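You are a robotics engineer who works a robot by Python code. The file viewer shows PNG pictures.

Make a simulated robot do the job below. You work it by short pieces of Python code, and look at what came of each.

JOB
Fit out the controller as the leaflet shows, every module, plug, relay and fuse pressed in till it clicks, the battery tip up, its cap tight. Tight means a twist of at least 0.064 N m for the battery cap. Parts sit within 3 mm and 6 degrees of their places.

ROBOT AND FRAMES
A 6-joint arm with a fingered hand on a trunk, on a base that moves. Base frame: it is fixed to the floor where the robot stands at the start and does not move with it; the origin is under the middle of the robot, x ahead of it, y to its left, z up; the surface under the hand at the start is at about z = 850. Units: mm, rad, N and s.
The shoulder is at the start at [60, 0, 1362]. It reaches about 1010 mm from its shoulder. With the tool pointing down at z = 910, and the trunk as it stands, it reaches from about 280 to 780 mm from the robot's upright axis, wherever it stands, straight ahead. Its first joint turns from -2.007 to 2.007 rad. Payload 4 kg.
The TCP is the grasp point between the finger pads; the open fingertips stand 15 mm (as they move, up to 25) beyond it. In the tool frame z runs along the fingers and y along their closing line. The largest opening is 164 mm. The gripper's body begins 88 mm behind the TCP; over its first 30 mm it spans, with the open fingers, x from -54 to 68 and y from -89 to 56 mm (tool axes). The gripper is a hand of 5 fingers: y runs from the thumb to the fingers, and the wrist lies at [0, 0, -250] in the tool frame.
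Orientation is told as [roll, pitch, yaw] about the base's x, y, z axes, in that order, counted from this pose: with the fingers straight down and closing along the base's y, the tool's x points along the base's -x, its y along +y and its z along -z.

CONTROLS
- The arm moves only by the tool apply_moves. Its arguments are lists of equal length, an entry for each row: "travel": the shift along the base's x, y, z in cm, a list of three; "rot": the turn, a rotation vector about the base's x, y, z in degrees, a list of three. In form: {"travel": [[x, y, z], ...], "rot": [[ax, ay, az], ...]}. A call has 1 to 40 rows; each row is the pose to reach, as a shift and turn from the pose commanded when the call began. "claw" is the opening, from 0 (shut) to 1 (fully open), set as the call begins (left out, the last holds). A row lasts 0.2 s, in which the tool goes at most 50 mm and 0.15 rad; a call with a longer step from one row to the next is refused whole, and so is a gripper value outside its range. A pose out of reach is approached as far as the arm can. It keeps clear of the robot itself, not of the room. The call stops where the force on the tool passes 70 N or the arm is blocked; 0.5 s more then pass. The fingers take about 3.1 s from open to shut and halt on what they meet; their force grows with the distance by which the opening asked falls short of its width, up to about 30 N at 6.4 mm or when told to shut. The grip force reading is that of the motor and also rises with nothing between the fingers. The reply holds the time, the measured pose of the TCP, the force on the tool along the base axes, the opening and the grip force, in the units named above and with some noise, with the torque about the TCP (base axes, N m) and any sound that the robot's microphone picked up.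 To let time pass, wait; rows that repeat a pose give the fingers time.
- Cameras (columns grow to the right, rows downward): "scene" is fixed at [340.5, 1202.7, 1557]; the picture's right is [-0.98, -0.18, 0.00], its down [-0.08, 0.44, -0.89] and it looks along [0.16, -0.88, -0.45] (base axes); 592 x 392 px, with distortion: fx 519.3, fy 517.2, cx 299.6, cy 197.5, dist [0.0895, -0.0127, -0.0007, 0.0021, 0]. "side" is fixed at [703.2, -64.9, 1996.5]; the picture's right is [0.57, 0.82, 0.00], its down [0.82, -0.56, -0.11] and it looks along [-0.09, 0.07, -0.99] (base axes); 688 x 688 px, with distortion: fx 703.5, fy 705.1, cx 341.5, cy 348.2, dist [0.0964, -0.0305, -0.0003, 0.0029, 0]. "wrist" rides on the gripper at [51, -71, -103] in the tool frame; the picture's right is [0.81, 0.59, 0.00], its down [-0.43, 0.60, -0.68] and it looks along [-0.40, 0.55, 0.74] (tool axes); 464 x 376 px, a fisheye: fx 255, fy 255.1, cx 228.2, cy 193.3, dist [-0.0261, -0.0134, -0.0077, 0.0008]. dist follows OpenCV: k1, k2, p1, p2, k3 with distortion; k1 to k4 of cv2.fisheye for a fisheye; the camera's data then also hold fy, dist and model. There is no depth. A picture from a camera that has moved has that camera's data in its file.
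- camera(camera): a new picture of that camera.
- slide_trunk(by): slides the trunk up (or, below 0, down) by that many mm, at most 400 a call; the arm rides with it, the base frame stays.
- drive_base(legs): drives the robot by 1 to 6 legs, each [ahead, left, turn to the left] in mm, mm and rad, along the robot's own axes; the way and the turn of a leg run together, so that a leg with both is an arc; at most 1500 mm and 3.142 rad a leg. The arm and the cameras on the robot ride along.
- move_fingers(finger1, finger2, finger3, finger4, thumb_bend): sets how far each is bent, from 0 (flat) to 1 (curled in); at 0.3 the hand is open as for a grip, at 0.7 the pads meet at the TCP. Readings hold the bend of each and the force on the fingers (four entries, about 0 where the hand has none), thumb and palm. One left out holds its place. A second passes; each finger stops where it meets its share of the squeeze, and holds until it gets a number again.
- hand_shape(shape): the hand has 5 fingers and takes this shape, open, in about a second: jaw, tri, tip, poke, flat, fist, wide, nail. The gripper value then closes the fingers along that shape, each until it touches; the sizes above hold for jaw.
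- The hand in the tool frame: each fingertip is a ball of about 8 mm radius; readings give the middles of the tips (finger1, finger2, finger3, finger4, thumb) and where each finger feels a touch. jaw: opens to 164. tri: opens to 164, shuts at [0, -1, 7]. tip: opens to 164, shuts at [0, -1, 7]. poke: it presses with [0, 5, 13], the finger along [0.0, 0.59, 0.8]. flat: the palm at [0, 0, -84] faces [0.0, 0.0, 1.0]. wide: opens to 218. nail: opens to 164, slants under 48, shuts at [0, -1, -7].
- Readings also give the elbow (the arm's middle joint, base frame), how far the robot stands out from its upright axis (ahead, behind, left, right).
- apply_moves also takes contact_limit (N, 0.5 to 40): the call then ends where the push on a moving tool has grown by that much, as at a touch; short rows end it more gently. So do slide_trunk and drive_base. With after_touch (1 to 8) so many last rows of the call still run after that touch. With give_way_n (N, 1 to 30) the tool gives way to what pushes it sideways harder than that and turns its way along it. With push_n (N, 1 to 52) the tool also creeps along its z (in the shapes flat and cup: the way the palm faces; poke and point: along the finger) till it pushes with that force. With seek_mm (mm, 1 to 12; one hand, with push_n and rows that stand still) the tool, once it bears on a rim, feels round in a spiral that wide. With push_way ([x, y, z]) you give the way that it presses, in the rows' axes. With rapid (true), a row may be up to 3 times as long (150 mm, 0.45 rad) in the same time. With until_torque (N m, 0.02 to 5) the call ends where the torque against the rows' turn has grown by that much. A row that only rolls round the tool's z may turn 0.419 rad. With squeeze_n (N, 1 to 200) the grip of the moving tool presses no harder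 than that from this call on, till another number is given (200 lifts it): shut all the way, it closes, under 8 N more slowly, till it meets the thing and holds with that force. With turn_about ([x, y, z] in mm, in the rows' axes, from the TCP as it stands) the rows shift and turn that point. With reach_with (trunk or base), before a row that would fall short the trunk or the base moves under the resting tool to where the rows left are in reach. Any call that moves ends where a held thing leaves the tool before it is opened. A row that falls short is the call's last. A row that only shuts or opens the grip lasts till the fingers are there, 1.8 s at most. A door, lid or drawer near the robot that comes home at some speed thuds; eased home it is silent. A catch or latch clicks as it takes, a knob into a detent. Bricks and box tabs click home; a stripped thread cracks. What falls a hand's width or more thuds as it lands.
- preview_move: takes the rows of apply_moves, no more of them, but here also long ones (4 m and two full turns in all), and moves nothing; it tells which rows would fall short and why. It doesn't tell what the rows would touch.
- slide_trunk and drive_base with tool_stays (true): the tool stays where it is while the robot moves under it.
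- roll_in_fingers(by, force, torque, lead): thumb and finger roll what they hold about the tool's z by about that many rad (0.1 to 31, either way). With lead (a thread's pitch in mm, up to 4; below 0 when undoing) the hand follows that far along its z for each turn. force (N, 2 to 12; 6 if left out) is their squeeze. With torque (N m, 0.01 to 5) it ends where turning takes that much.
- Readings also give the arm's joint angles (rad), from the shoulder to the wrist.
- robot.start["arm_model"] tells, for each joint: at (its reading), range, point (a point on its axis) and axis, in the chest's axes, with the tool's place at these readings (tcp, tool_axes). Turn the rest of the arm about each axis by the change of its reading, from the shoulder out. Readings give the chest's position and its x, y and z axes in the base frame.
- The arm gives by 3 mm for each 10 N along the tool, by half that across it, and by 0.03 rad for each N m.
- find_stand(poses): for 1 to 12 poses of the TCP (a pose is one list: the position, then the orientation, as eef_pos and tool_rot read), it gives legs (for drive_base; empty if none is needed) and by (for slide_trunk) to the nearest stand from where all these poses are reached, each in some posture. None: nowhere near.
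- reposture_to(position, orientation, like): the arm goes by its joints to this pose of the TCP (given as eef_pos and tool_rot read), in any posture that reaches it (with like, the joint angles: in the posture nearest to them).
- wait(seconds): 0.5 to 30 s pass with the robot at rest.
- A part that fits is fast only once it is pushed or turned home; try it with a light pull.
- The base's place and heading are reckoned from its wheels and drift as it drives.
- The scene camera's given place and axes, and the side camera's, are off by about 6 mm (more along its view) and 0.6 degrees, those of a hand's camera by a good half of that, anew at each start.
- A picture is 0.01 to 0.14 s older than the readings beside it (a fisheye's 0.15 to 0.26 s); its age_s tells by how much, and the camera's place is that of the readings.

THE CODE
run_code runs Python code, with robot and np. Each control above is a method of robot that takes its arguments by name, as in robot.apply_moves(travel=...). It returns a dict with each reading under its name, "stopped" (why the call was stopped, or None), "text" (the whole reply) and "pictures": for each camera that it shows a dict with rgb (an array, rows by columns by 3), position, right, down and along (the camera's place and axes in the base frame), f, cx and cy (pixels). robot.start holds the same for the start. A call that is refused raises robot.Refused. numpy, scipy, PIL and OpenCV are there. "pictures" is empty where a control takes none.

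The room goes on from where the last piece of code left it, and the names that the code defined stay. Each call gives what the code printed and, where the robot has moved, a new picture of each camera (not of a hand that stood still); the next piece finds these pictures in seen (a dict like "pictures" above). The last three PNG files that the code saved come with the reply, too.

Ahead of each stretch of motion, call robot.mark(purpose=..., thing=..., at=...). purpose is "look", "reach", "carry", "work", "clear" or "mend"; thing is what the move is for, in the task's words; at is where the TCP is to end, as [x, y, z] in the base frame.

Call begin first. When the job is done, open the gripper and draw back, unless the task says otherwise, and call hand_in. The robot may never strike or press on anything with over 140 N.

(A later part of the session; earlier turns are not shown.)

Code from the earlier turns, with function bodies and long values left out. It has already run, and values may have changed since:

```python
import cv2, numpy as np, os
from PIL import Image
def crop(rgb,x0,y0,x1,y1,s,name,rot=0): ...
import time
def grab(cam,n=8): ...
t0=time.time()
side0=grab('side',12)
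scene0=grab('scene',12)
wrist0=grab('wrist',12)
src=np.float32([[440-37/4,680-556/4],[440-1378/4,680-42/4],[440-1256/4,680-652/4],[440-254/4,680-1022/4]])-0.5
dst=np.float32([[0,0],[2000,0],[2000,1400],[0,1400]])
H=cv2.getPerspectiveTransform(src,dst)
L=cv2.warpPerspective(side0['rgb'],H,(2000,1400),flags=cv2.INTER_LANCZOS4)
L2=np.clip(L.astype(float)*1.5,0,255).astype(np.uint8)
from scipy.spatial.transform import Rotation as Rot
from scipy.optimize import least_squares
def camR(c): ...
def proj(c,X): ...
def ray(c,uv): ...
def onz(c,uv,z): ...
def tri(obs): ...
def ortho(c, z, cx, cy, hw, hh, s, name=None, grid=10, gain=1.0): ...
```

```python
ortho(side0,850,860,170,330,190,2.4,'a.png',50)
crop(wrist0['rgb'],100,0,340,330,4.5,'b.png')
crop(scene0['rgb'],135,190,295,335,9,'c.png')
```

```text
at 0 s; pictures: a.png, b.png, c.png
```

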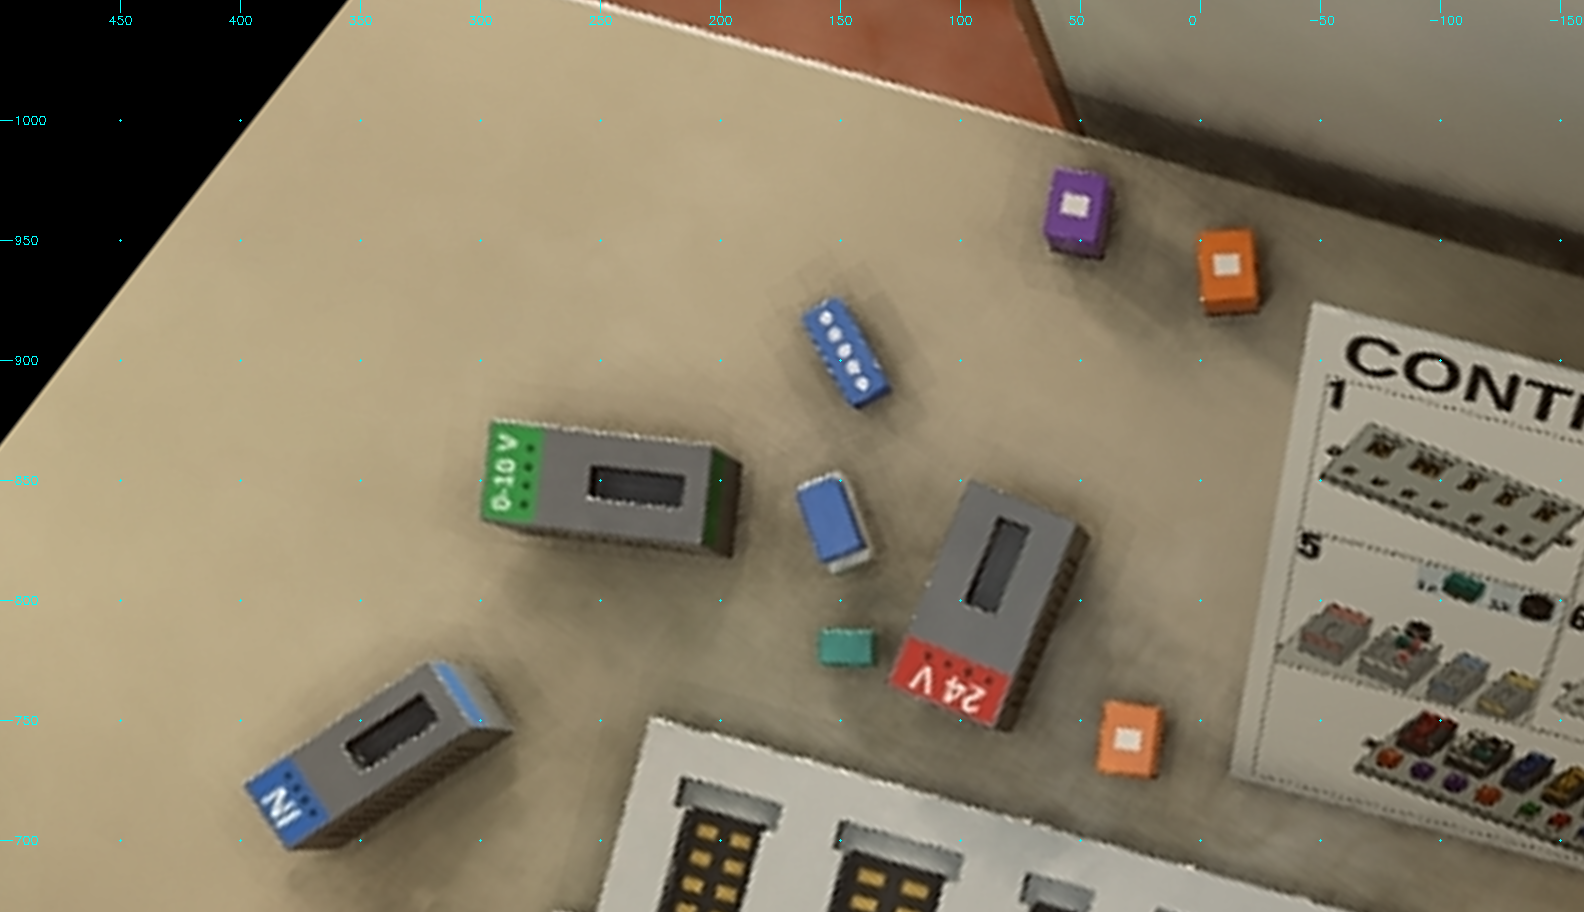

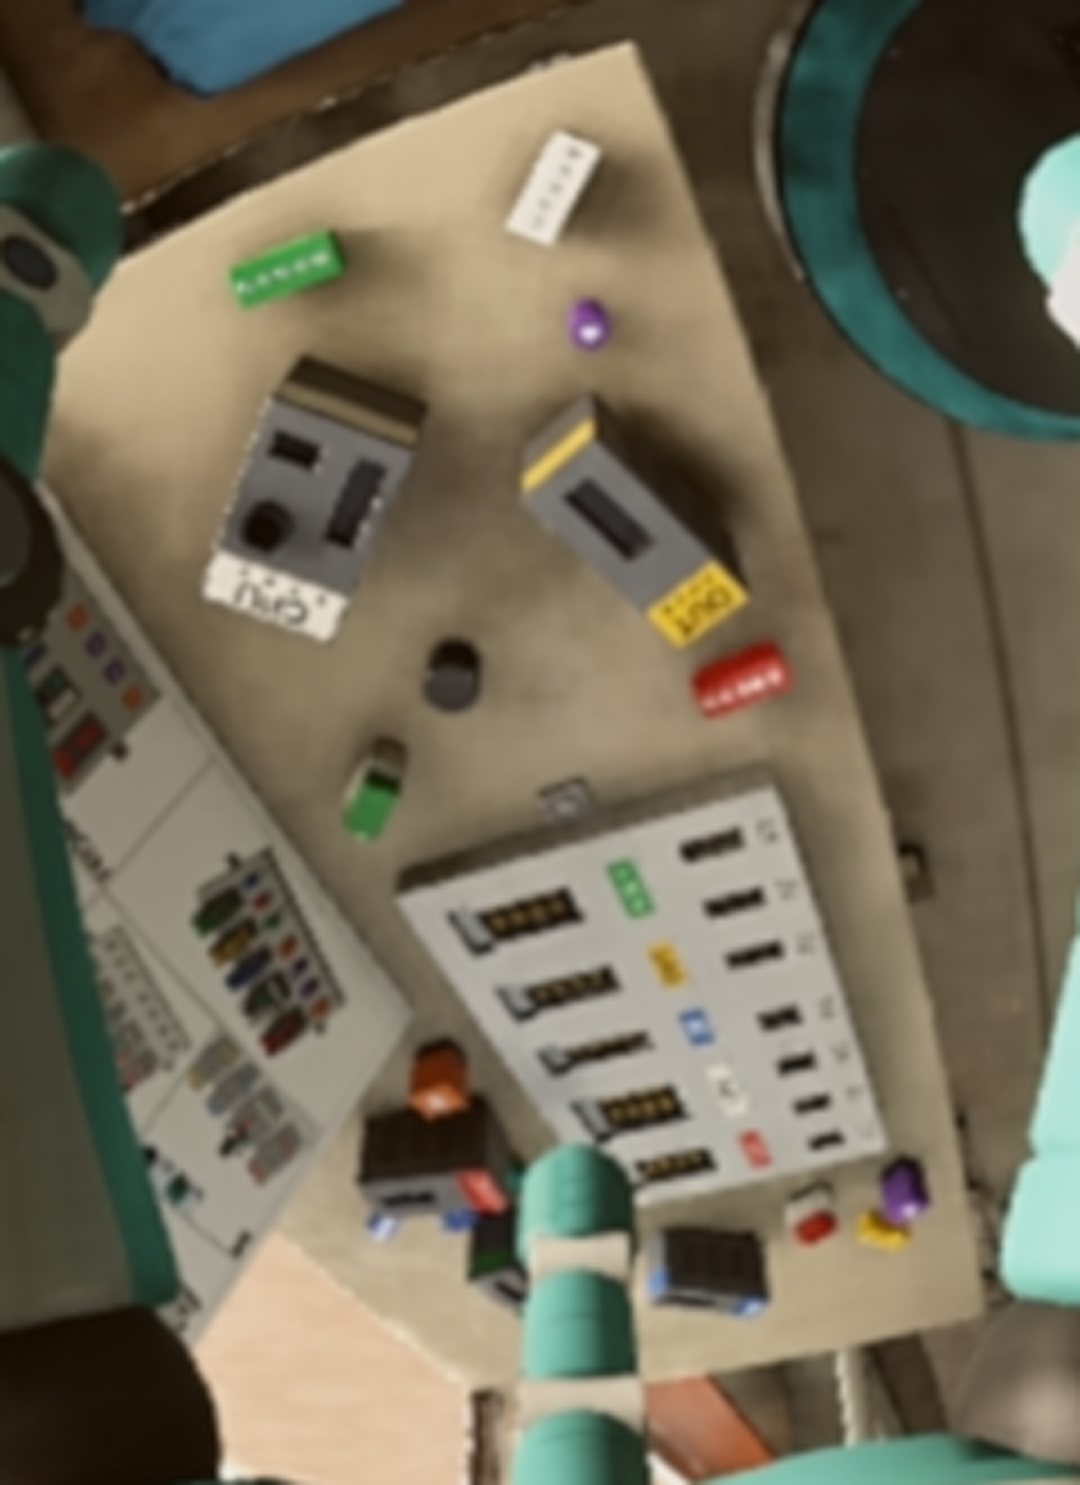

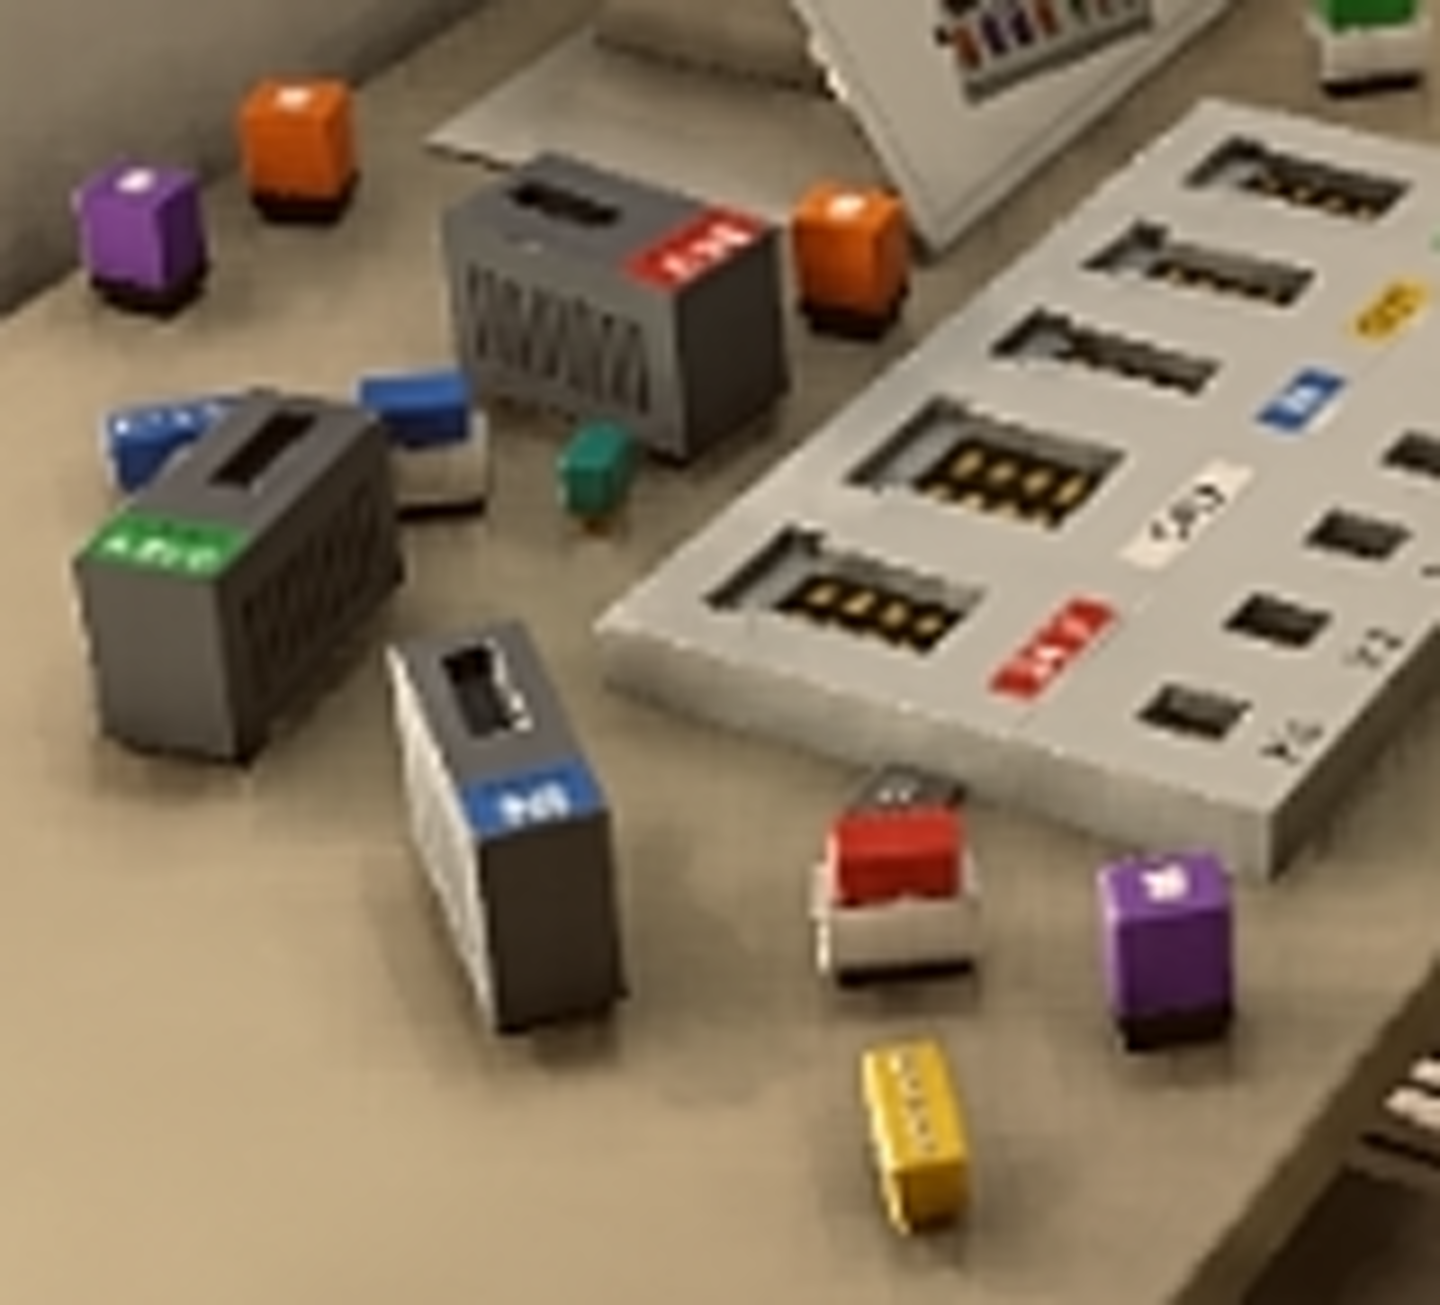

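```python
def cp(x0,y0,s): return lambda X,Y: np.array([x0+(X+0.5)/s-0.5,y0+(Y+0.5)/s-0.5])
sc1=cp(135,190,9); sc2=cp(270,150,12); wr=cp(100,0,4.5); sd3=lambda X,Y: cp(70,290,7)(1539-X,1189-Y)
o1=lambda u,v: proj(side0,[800-v/1.8,480-u/1.8,850])[0]
o2=lambda u,v: proj(side0,[1050-v/2.4,500-u/2.4,850])[0]
OB={
'RL':dict(sc=sc1(593,628),sd=o1(452,88)),
'FL':dict(sc=sc1(1268,813),sd=o1(355,443),wr=wr(885,1147)),
'RR':dict(sc=sc1(1205,100),sd=o1(1047,254),wr=wr(397,893)),
'FR':dict(sc=sc2(755,775),sd=o1(947,606),wr=wr(772,786)),
'pur1':dict(sc=sc1(1163,880),sd=o1(232,426),wr=wr(908,1210)),
'or1':dict(sc=sc1(845,205),sd=o1(810,104),wr=wr(437,1102)),
'or2':dict(sc=sc1(293,97),sd=o2(1226,264)),
'pur2':dict(sc=sc1(135,181),sd=o2(1075,205)),
'L24':dict(sc=sc1(1052,650),sd=o1(466,311),wr=wr(756,1149)),
'LCPU':dict(sc=sc1(1186,514),sd=o1(594,349),wr=wr(728,1088)),
'LIN':dict(sc=sc1(1301,401),sd=o1(712,380),wr=wr(697,1028)),
'LOUT':dict(sc=sc2(232,892),sd=o1(814,408),wr=wr(667,965)),
'L010':dict(sc=sc2(354,773),sd=o1(922,438),wr=wr(631,888)),
'bat':dict(sc=sc2(1090,365),sd=o1(1368,713),wr=wr(590,330)),
'cap':dict(sc=sc2(478,492),sd=o1(1192,448),wr=wr(452,686)),
'tab':dict(sc=sc2(1393,352),sd=o1(1503,842),wr=wr(632,43)),
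'cpuA':dict(sc=sc2(503,245),sd=sd3(700,289),wr=wr(331,642)),
'cpuB':dict(sc=sc2(443,163),sd=sd3(821,68),wr=wr(201,596)),
'cpuC':dict(sc=sc2(826,205),sd=sd3(1042,478),wr=wr(415,447)),
'outA':dict(sc=sc2(1033,422),sd=sd3(741,1024),wr=wr(748,600)),
'outB':dict(sc=sc2(890,422),sd=sd3(639,905),wr=wr(681,648)),
'm24A':dict(sc=sc1(675,288),sd=o2(889,684)),
'm24B':dict(sc=sc1(775,222),sd=o2(995,726)),
'm24C':dict(sc=sc1(443,213),sd=o2(971,480)),
'm24D':dict(sc=sc1(545,150),sd=o2(1076,521)),
'inA':dict(sc=sc1(476,836),sd=o2(243,786)),
'inB':dict(sc=sc1(608,812),sd=o2(289,850)),
'inC':dict(sc=sc1(388,640),sd=o2(432,662)),
'inD':dict(sc=sc1(515,620),sd=o2(477,725)),
'vA':dict(sc=sc1(76,555),sd=o2(491,420)),
'vB':dict(sc=sc1(218,574),sd=o2(482,519)),
'fred':dict(sc=sc1(898,828),sd=o1(257,295),wr=wr(815,1230)),
'fgreen':dict(sc=sc2(203,455),sd=sd3(193,279),wr=wr(368,815)),
'pred':dict(sc=sc2(864,666),sd=sd3(396,1020),wr=wr(744,690)),
'pyel':dict(sc=sc1(913,1098),sd=o1(130,341)),
'pwhite':dict(sc=sc2(1187,302),sd=sd3(1379,699),wr=wr(556,186)),
'card':dict(sc=sc1(597,450),sd=o2(845,647)),
'fblue':dict(sc=sc1(414,385),sd=o2(829,522)),
}
def adj(c,p):
    d=dict(c); R=camR(c)@Rot.from_rotvec(p[3:6]).as_matrix().T
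    d['position']=c['position']+p[:3]; d['right'],d['down'],d['along']=R; return d
C0=dict(sc=scene0,sd=side0,wr=wrist0); names=list(OB)
X0=np.array([tri([(C0[k],uv) for k,uv in OB[n].items()])[0] for n in names])
def res(x):
    cs={k:adj(C0[k],x[6*i:6*i+6]) for i,k in enumerate(C0)}; X=x[18:].reshape(-1,3); r=[]
    for n,p in zip(names,X):
        for k,uv in OB[n].items(): r+=list((proj(cs[k],p)[0]-uv)/0.4)
    for i,(sp,sa) in enumerate([(6,.0105),(6,.0105),(3,.006)]): r+=list(x[6*i:6*i+3]/sp)+list(x[6*i+3:6*i+6]/sa)
    b=[names.index(n) for n in ['RL','FL','RR','FR','L24','LCPU','LIN','LOUT','L010']]
    r+=list((X[b,2]-X[b,2].mean())/0.2)
    r.append((X[names.index('tab'),2]-850)/3)
    return np.array(r)
s=least_squares(res,np.r_[np.zeros(18),X0.ravel()],loss='soft_l1',x_scale='jac')
print(s.x[:18].reshape(3,6)*[1,1,1,57.3,57.3,57.3], np.sqrt(np.mean(s.fun**2)))
CA={k:adj(C0[k],s.x[6*i:6*i+6]) for i,k in enumerate(C0)}
PT=dict(zip(names,s.x[18:].reshape(-1,3)))
for n in names: print(n,PT[n],[np.round(proj(CA[k],PT[n])[0]-uv,1) for k,uv in OB[n].items()])
```

```text
[[-2.67 -0.42  0.57  0.04 -0.45 -0.17]
 [ 1.07  6.89 -0.77 -0.2  -0.02 -0.07]
 [ 0.35 -1.09 -0.38  0.39 -0.18 -0.28]] 0.503130924728527
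RL [752.07 225.47 874.1 ] [array([ 0.2, -0.3]), array([0.2, 0. ])]
FL [559.49 278.18 874.11] [array([ 0.2, -0.2]), array([0.2, 0.1]), array([0.2, 0. ])]
RR [661.14 -97.6  874.09] [array([ 0.5, -0.2]), array([ 0.1, -0.1]), array([-0.6,  0.4])]
FR [470.19 -43.64 874.12] [array([0.1, 0.2]), array([-0.2,  0.2]), array([0.2, 0.4])]
pur1 [571.2  337.2  894.99] [array([0.1, 0. ]), array([0. , 0.1]), array([0. , 0.1])]
or1 [742.21  29.27 896.12] [array([ 0.1, -0.1]), array([ 0.1, -0. ]), array([-0.1, -0.1])]
or2 [931.64 -10.3  896.9 ] [array([-0., -0.]), array([-0., -0.])]
pur2 [955.35  50.   897.02] [array([0.2, 0. ]), array([0.1, 0. ])]
L24 [630.6  217.99 874.14] [array([-0., -0.]), array([ 0.1, -0.2]), array([-0.4, -0.4])]
LCPU [610.27 148.28 874.14] [array([0.3, 0.1]), array([0.1, 0.1]), array([-0. ,  0.1])]
LIN [593.08  84.32 874.16] [array([-0.2,  0.1]), array([ 0., -0.]), array([ 0. , -0.4])]
LOUT [577.89  28.93 874.16] [array([0. , 0.2]), array([0., 0.]), array([-0. , -0.2])]
L010 [561.27 -29.81 874.14] [array([-0.1,  0.2]), array([-0.1, -0. ]), array([-0., -0.])]
bat [ 411.62 -271.52  877.16] [array([-0.4,  0.3]), array([-0.2, -0.3]), array([-0.2,  0.1])]
cap [ 555.36 -176.7   874.21] [array([0. , 0.6]), array([-0.2, -0.1]), array([-0.2,  0.3])]
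tab [ 333.54 -351.74  850.44] [array([0.1, 0.1]), array([-0.1,  0.1]), array([0.1, 0.1])]
cpuA [ 558.09 -241.55  915.85] [array([ 0.4, -0.2]), array([ 0.3, -0.1]), array([-0.2, -0.1])]
cpuB [ 582.92 -289.1   916.69] [array([-0.1, -0.1]), array([-0.1,  0.1]), array([ 0.2, -0. ])]
cpuC [ 480.51 -281.4   912.67] [array([0.1, 0.5]), array([-0.3,  0. ]), array([-0. ,  0.3])]
outA [ 418.22 -160.64  915.47] [array([-0.1, -0.7]), array([0.3, 0.2]), array([ 0.4, -0.3])]
outB [ 452.09 -156.75  913.65] [array([-0.1, -0.4]), array([ 0.2, -0.2]), array([-0.1, -0.3])]
m24A [762.81 121.03 916.83] [array([-0.3, -0. ]), array([-0.1, -0.1])]
m24B [746.46  79.58 916.9 ] [array([-0.1, -0. ]), array([-0., -0.])]
m24C [842.81  88.85 916.63] [array([-0.2, -0. ]), array([-0.1, -0.1])]
m24D [826.78  47.73 917.08] [array([-0., -0.]), array([-0., -0.])]
inA [723.36 373.98 916.76] [array([-0., -0.]), array([-0., -0.])]
inB [698.21 357.   914.16] [array([-0.1, -0. ]), array([-0., -0.])]
inC [772.24 300.19 916.63] [array([0.8, 0. ]), array([0.2, 0.2])]
inD [747.51 283.37 914.03] [array([0.3, 0. ]), array([0.1, 0.1])]
vA [866.34 276.59 917.17] [array([-0.3, -0. ]), array([-0.1, -0.1])]
vB [827.48 280.02 917.54] [array([-0.4, -0. ]), array([-0.2, -0.1])]
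fred [640.3  324.37 892.29] [array([-0.4,  0.2]), array([-0.4, -0. ]), array([0.1, 0.6])]
fgreen [ 621.11 -154.87  892.98] [array([-0.2, -0.3]), array([0.1, 0.1]), array([ 0.4, -0.2])]
pred [ 452.33 -100.19  875.1 ] [array([-0.4,  0. ]), array([-0.1, -0.2]), array([-0. , -0.1])]
pyel [614.91 399.43 875.49] [array([ 0., -0.]), array([0., 0.])]
pwhite [ 387.87 -323.66  874.78] [array([ 0.2, -0.1]), array([0.1, 0.1]), array([ 0. , -0.1])]
card [780.13 145.52 877.02] [array([-0.1, -0. ]), array([-0.1, -0. ])]
fblue [829.16 148.63 895.31] [array([0.3, 0. ]), array([0.1, 0.1])]
at 0 s; pictures: none, as the robot has not moved
```

```python
SD=CA['sd']; SC=CA['sc']
Bc=np.mean([PT[n] for n in ['RL','FL','RR','FR']],0)
d=(PT['RL']-PT['RR']+PT['FL']-PT['FR']); Bth=np.arctan2(d[1],d[0])-np.pi/2
print(Bc,np.degrees(Bth),np.linalg.norm(d)/2,np.linalg.norm(PT['RL']-PT['FL']),np.linalg.norm(PT['RR']-PT['FR']))
def orthoF(c,z,org,th,a0,a1,b0,b1,s,name=None,grid=10,gain=1.0,gamma=1.0):
    # local frame: a ahead (image up), b left (image left)
    W=int((b1-b0)*s);Hh=int((a1-a0)*s)
    u,v=np.meshgrid(np.arange(W),np.arange(Hh)); a=a1-v/s; b=b1-u/s
    X=np.stack([org[0]+a*np.cos(th)-b*np.sin(th),org[1]+a*np.sin(th)+b*np.cos(th),np.full(u.shape,z)],-1).reshape(-1,3)
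    m=proj(c,X).reshape(Hh,W,2).astype(np.float32)
    im=cv2.remap(c['rgb'],m[...,0],m[...,1],cv2.INTER_CUBIC)
    im=np.clip(255*(im.astype(float)/255*gain)**gamma,0,255).astype(np.uint8)
    if grid:
        for x in np.arange(np.ceil(a0/grid)*grid,a1,grid):
            vv=int(round((a1-x)*s)); cv2.putText(im,'%d'%x,(2,vv+4),0,0.4,(0,255,255),1)
            for y in np.arange(np.ceil(b0/grid)*grid,b1,grid):
                cv2.circle(im,(int(round((b1-y)*s)),vv),1,(0,255,255),-1)
        for y in np.arange(np.ceil(b0/grid)*grid,b1,grid):
            cv2.putText(im,'%d'%y,(int(round((b1-y)*s))-12,12),0,0.4,(0,255,255),1)
    if name: Image.fromarray(im).save(name)
    return im
orthoF(SD,874.1,Bc,Bth,-110,110,-10,180,7,'a.png')
orthoF(SD,874.1,Bc,Bth,-110,110,-180,10,7,'b.png')
crop(scene0['rgb'],200,150,592,392,3.5,'c.png')
poses=[[955,50,885,0,0,0],[932,-10,885,0,0,0],[388,-324,865,0,0,0],[615,400,865,0,0,0],[452,-100,865,0,0,0],[452,-100,1020,0,0,0],[955,50,980,0,0,0],[490,-365,865,0,0,0]]
print(robot.find_stand(poses=poses)['text'])
```

```text
[610.72  90.6  874.11] -15.613903502090539 334.79640893122985 199.66448606272033 198.42501620648142
legs: [[225.0, 150.0, 0.0]]
by: -200.0
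at 0 s; pictures: scene, wrist, side, a.png, b.png, c.png
```

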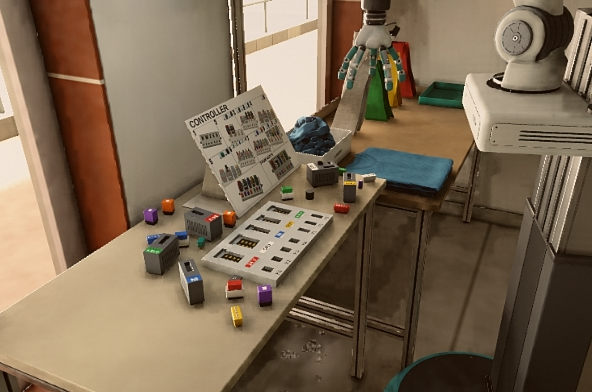

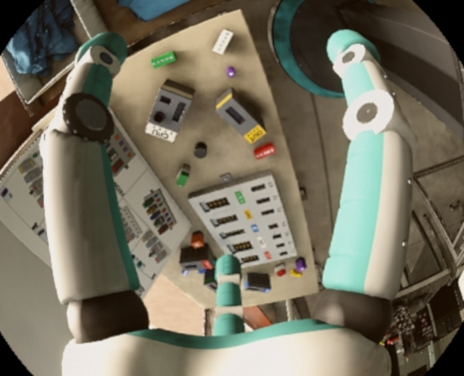

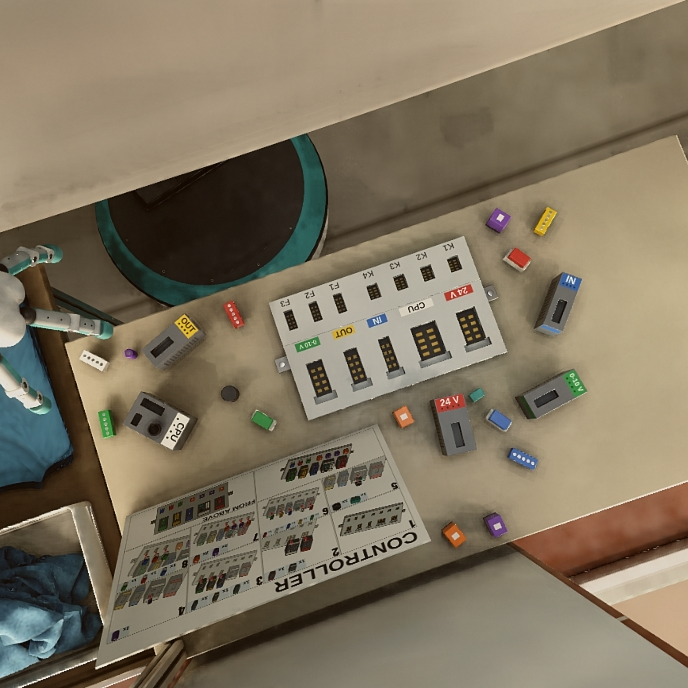

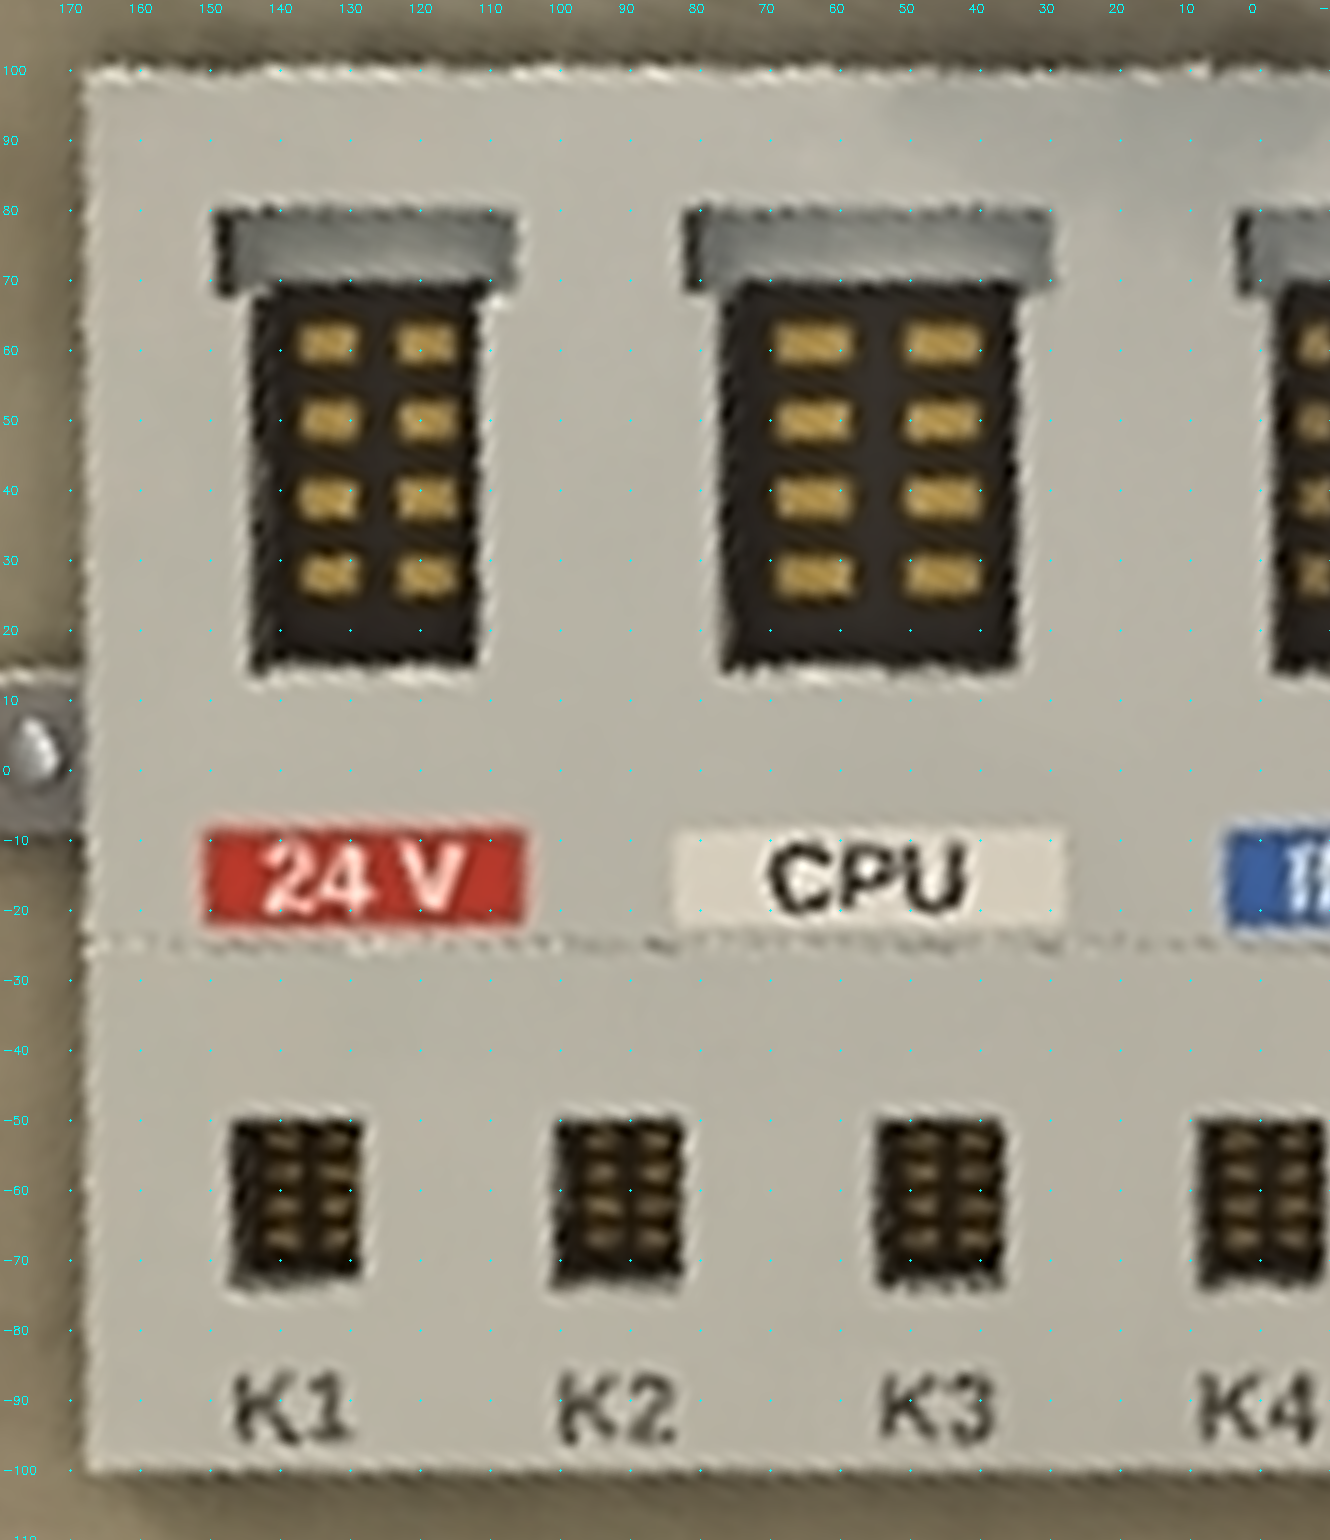

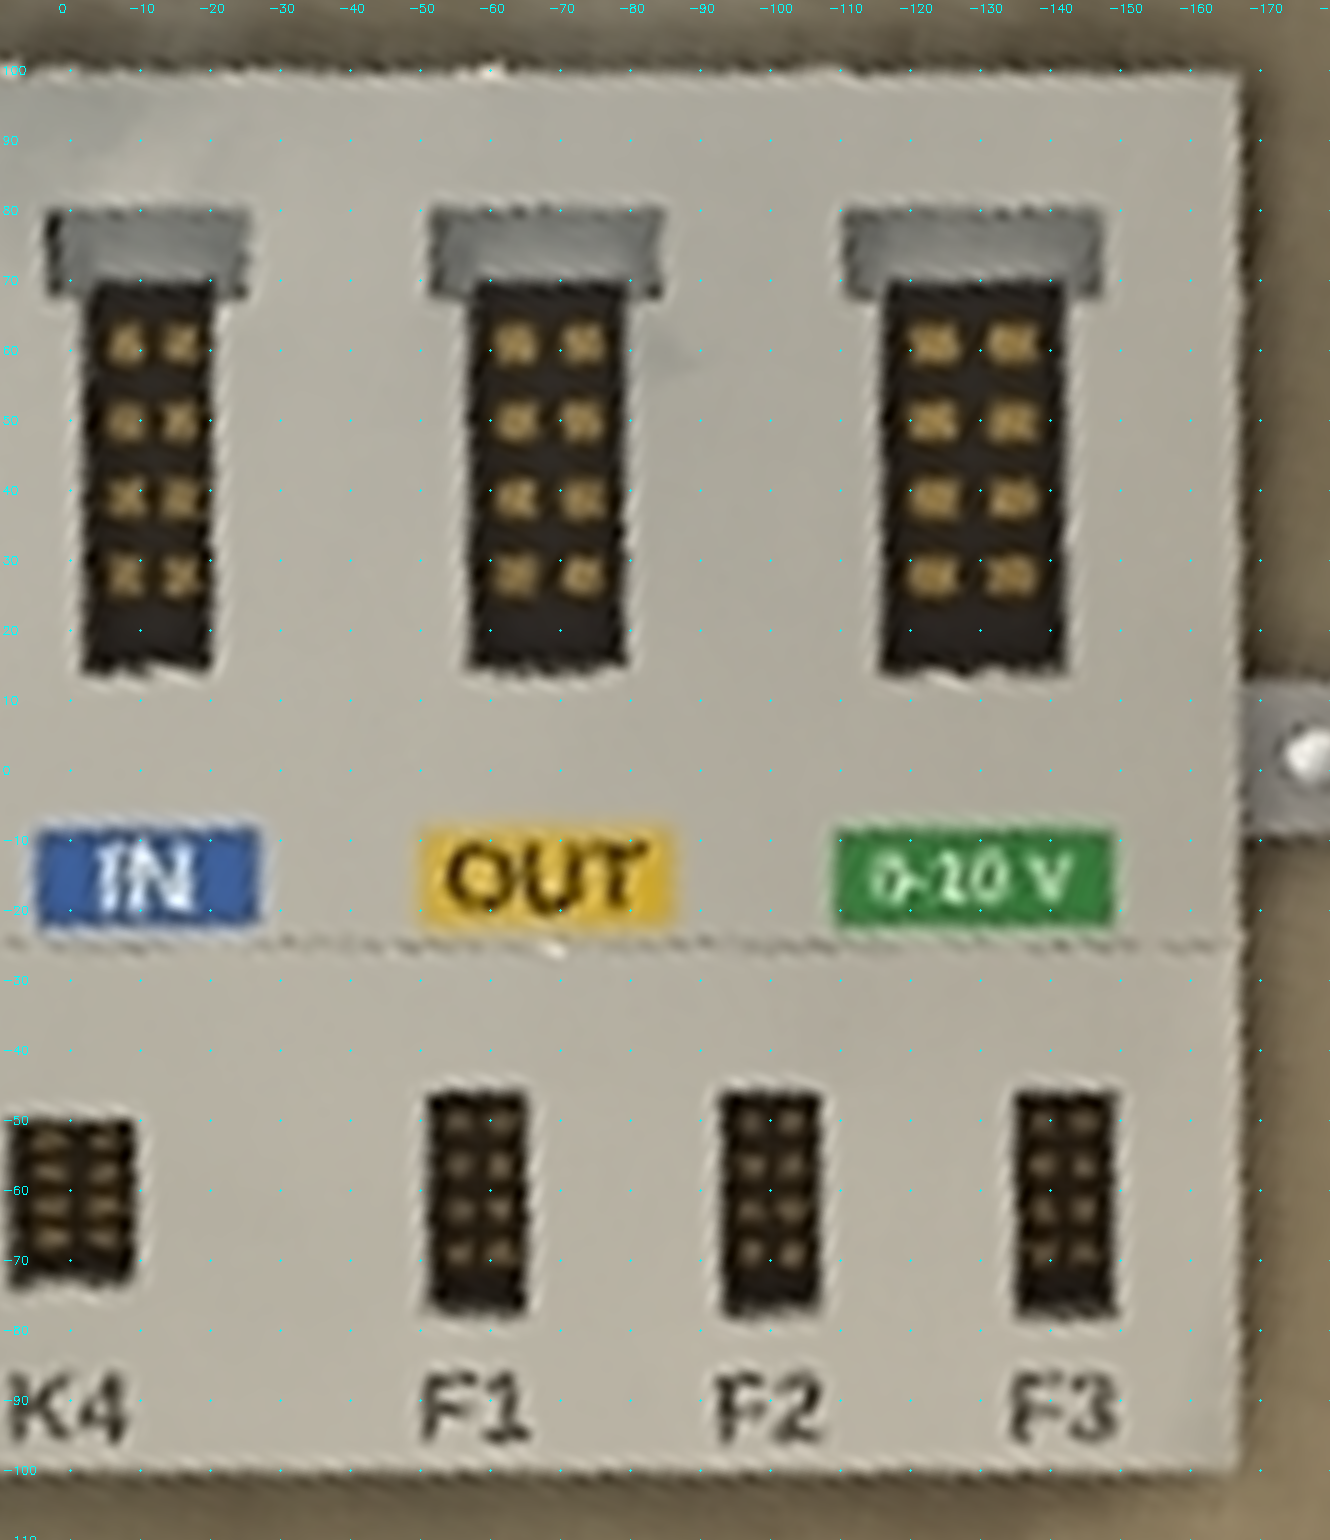

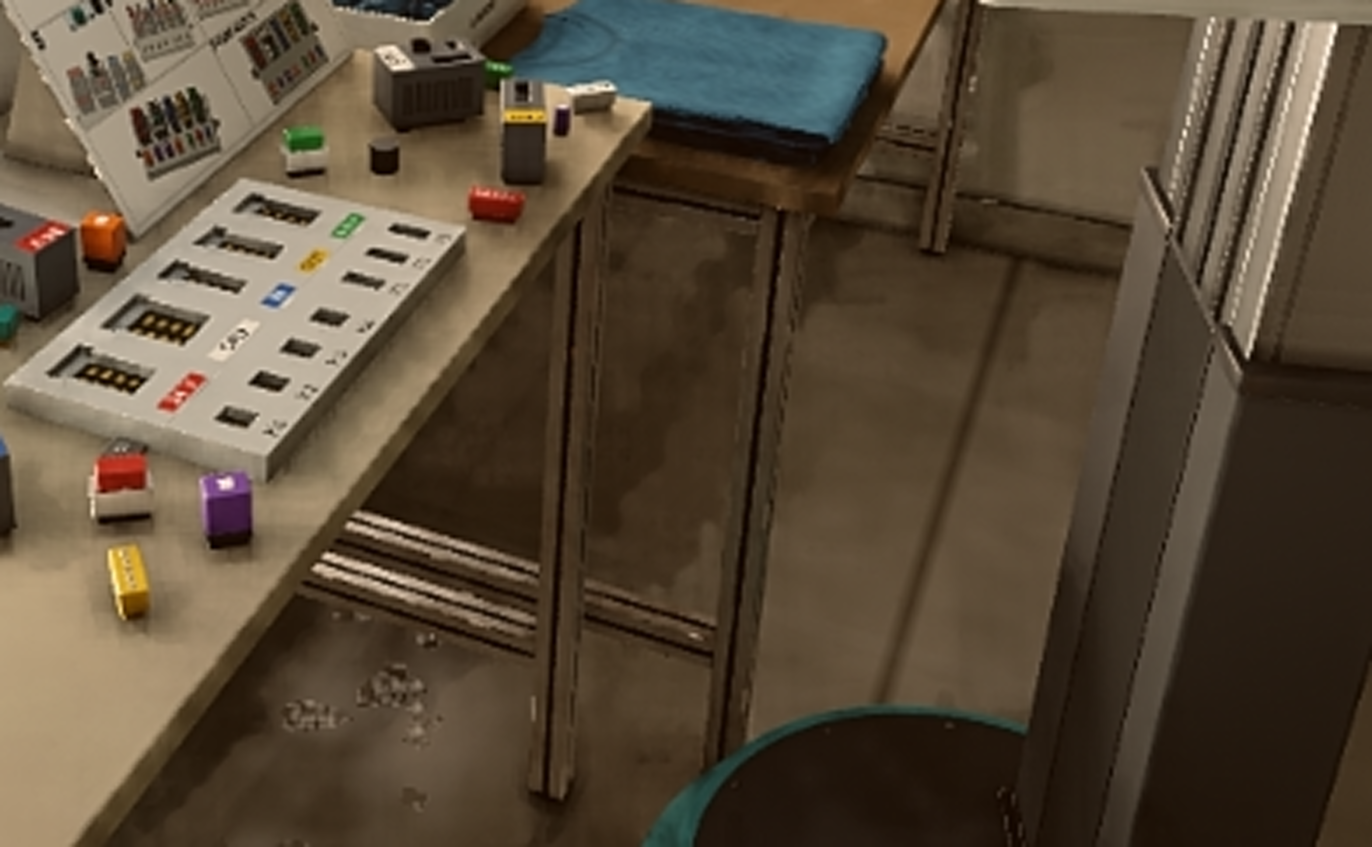

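```python
scb=cp(130,70,4)
LF={}
for n,a,b in [('TL',(218,207),0),('TR',(523,60),1),('BR',(683,382),2),('BL',(432,592),3)]:
    LF[n],e=tri([(SC,scb(*a)),(SD,src[b].astype(float))]); print(n,LF[n],e)
def toB(X):
    X=np.array(X,float); d=X[...,:2]-Bc[:2]; c,s_=np.cos(Bth),np.sin(Bth)
    return np.stack([d[...,0]*c+d[...,1]*s_,-d[...,0]*s_+d[...,1]*c],-1)
for n in LF: print(n,toB(LF[n]))
g=dict(
 m24=(794.7,84.3,916.5,158.2), cpu=(532,-285,916.5,27.2), mIN=(735.5,328.5,916.5,123.6), out=(440,-202,916.5,96.5), v010=(843,235,916.5,85),
 or1=(742.2,29.3,896,0),or2=(931.6,-10.3,896,0),pur1=(571.2,337.2,896,20),pur2=(955.3,50,896,-5),
 fred=(640.3,324.4,893,20),fgreen=(621.1,-154.9,893,25),fblue=(829.2,148.6,893,22),
 pred=(452.3,-100.2,875,-8),pyel=(614.9,399.4,875,-68),pwhite=(387.9,-323.7,875,28),pblue=(901,146,875,28),pgreen=(484,-360,875,-18),
 card=(780.1,145.5,877,0),bat=(411.6,-271.5,877,0),cap=(555.4,-176.7,874,0))
ims=[orthoF(SD,g[n][2],g[n][:2],np.radians(g[n][3]),-55,55,-35,35,5.4) for n in ['m24','cpu','mIN','out','v010']]
Image.fromarray(np.hstack(ims)).save('a.png')
ns=list(g)[5:]
ims=[orthoF(SD,g[n][2],g[n][:2],np.radians(g[n][3]),-28,28,-22,22,8) for n in ns]
Image.fromarray(np.vstack([np.hstack(ims[i:i+5]) for i in (0,5,10)])).save('b.png')
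print(ns)
crop(side0['rgb'],0,230,130,430,7,'c.png')
```

```text
TL [ 872.39  -48.51 1118.12] [array([-0.5, -0.1]), array([-0.9, -0.7])]
TR [ 765.01 -455.64 1116.16] [array([-0.4,  0. ]), array([-0.8, -0.7])]
BR [ 622.83 -417.82  852.76] [array([ 0.6, -0.1]), array([1. , 0.8])]
BL [729.59 -10.79 858.87] [array([ 0.4, -0. ]), array([0.6, 0.5])]
TL [289.45 -63.55]
TR [ 295.62 -484.56]
BR [ 148.51 -486.4 ]
BL [141.77 -65.66]
['or1', 'or2', 'pur1', 'pur2', 'fred', 'fgreen', 'fblue', 'pred', 'pyel', 'pwhite', 'pblue', 'pgreen', 'card', 'bat', 'cap']
at 0 s; pictures: a.png, b.png, c.png
```

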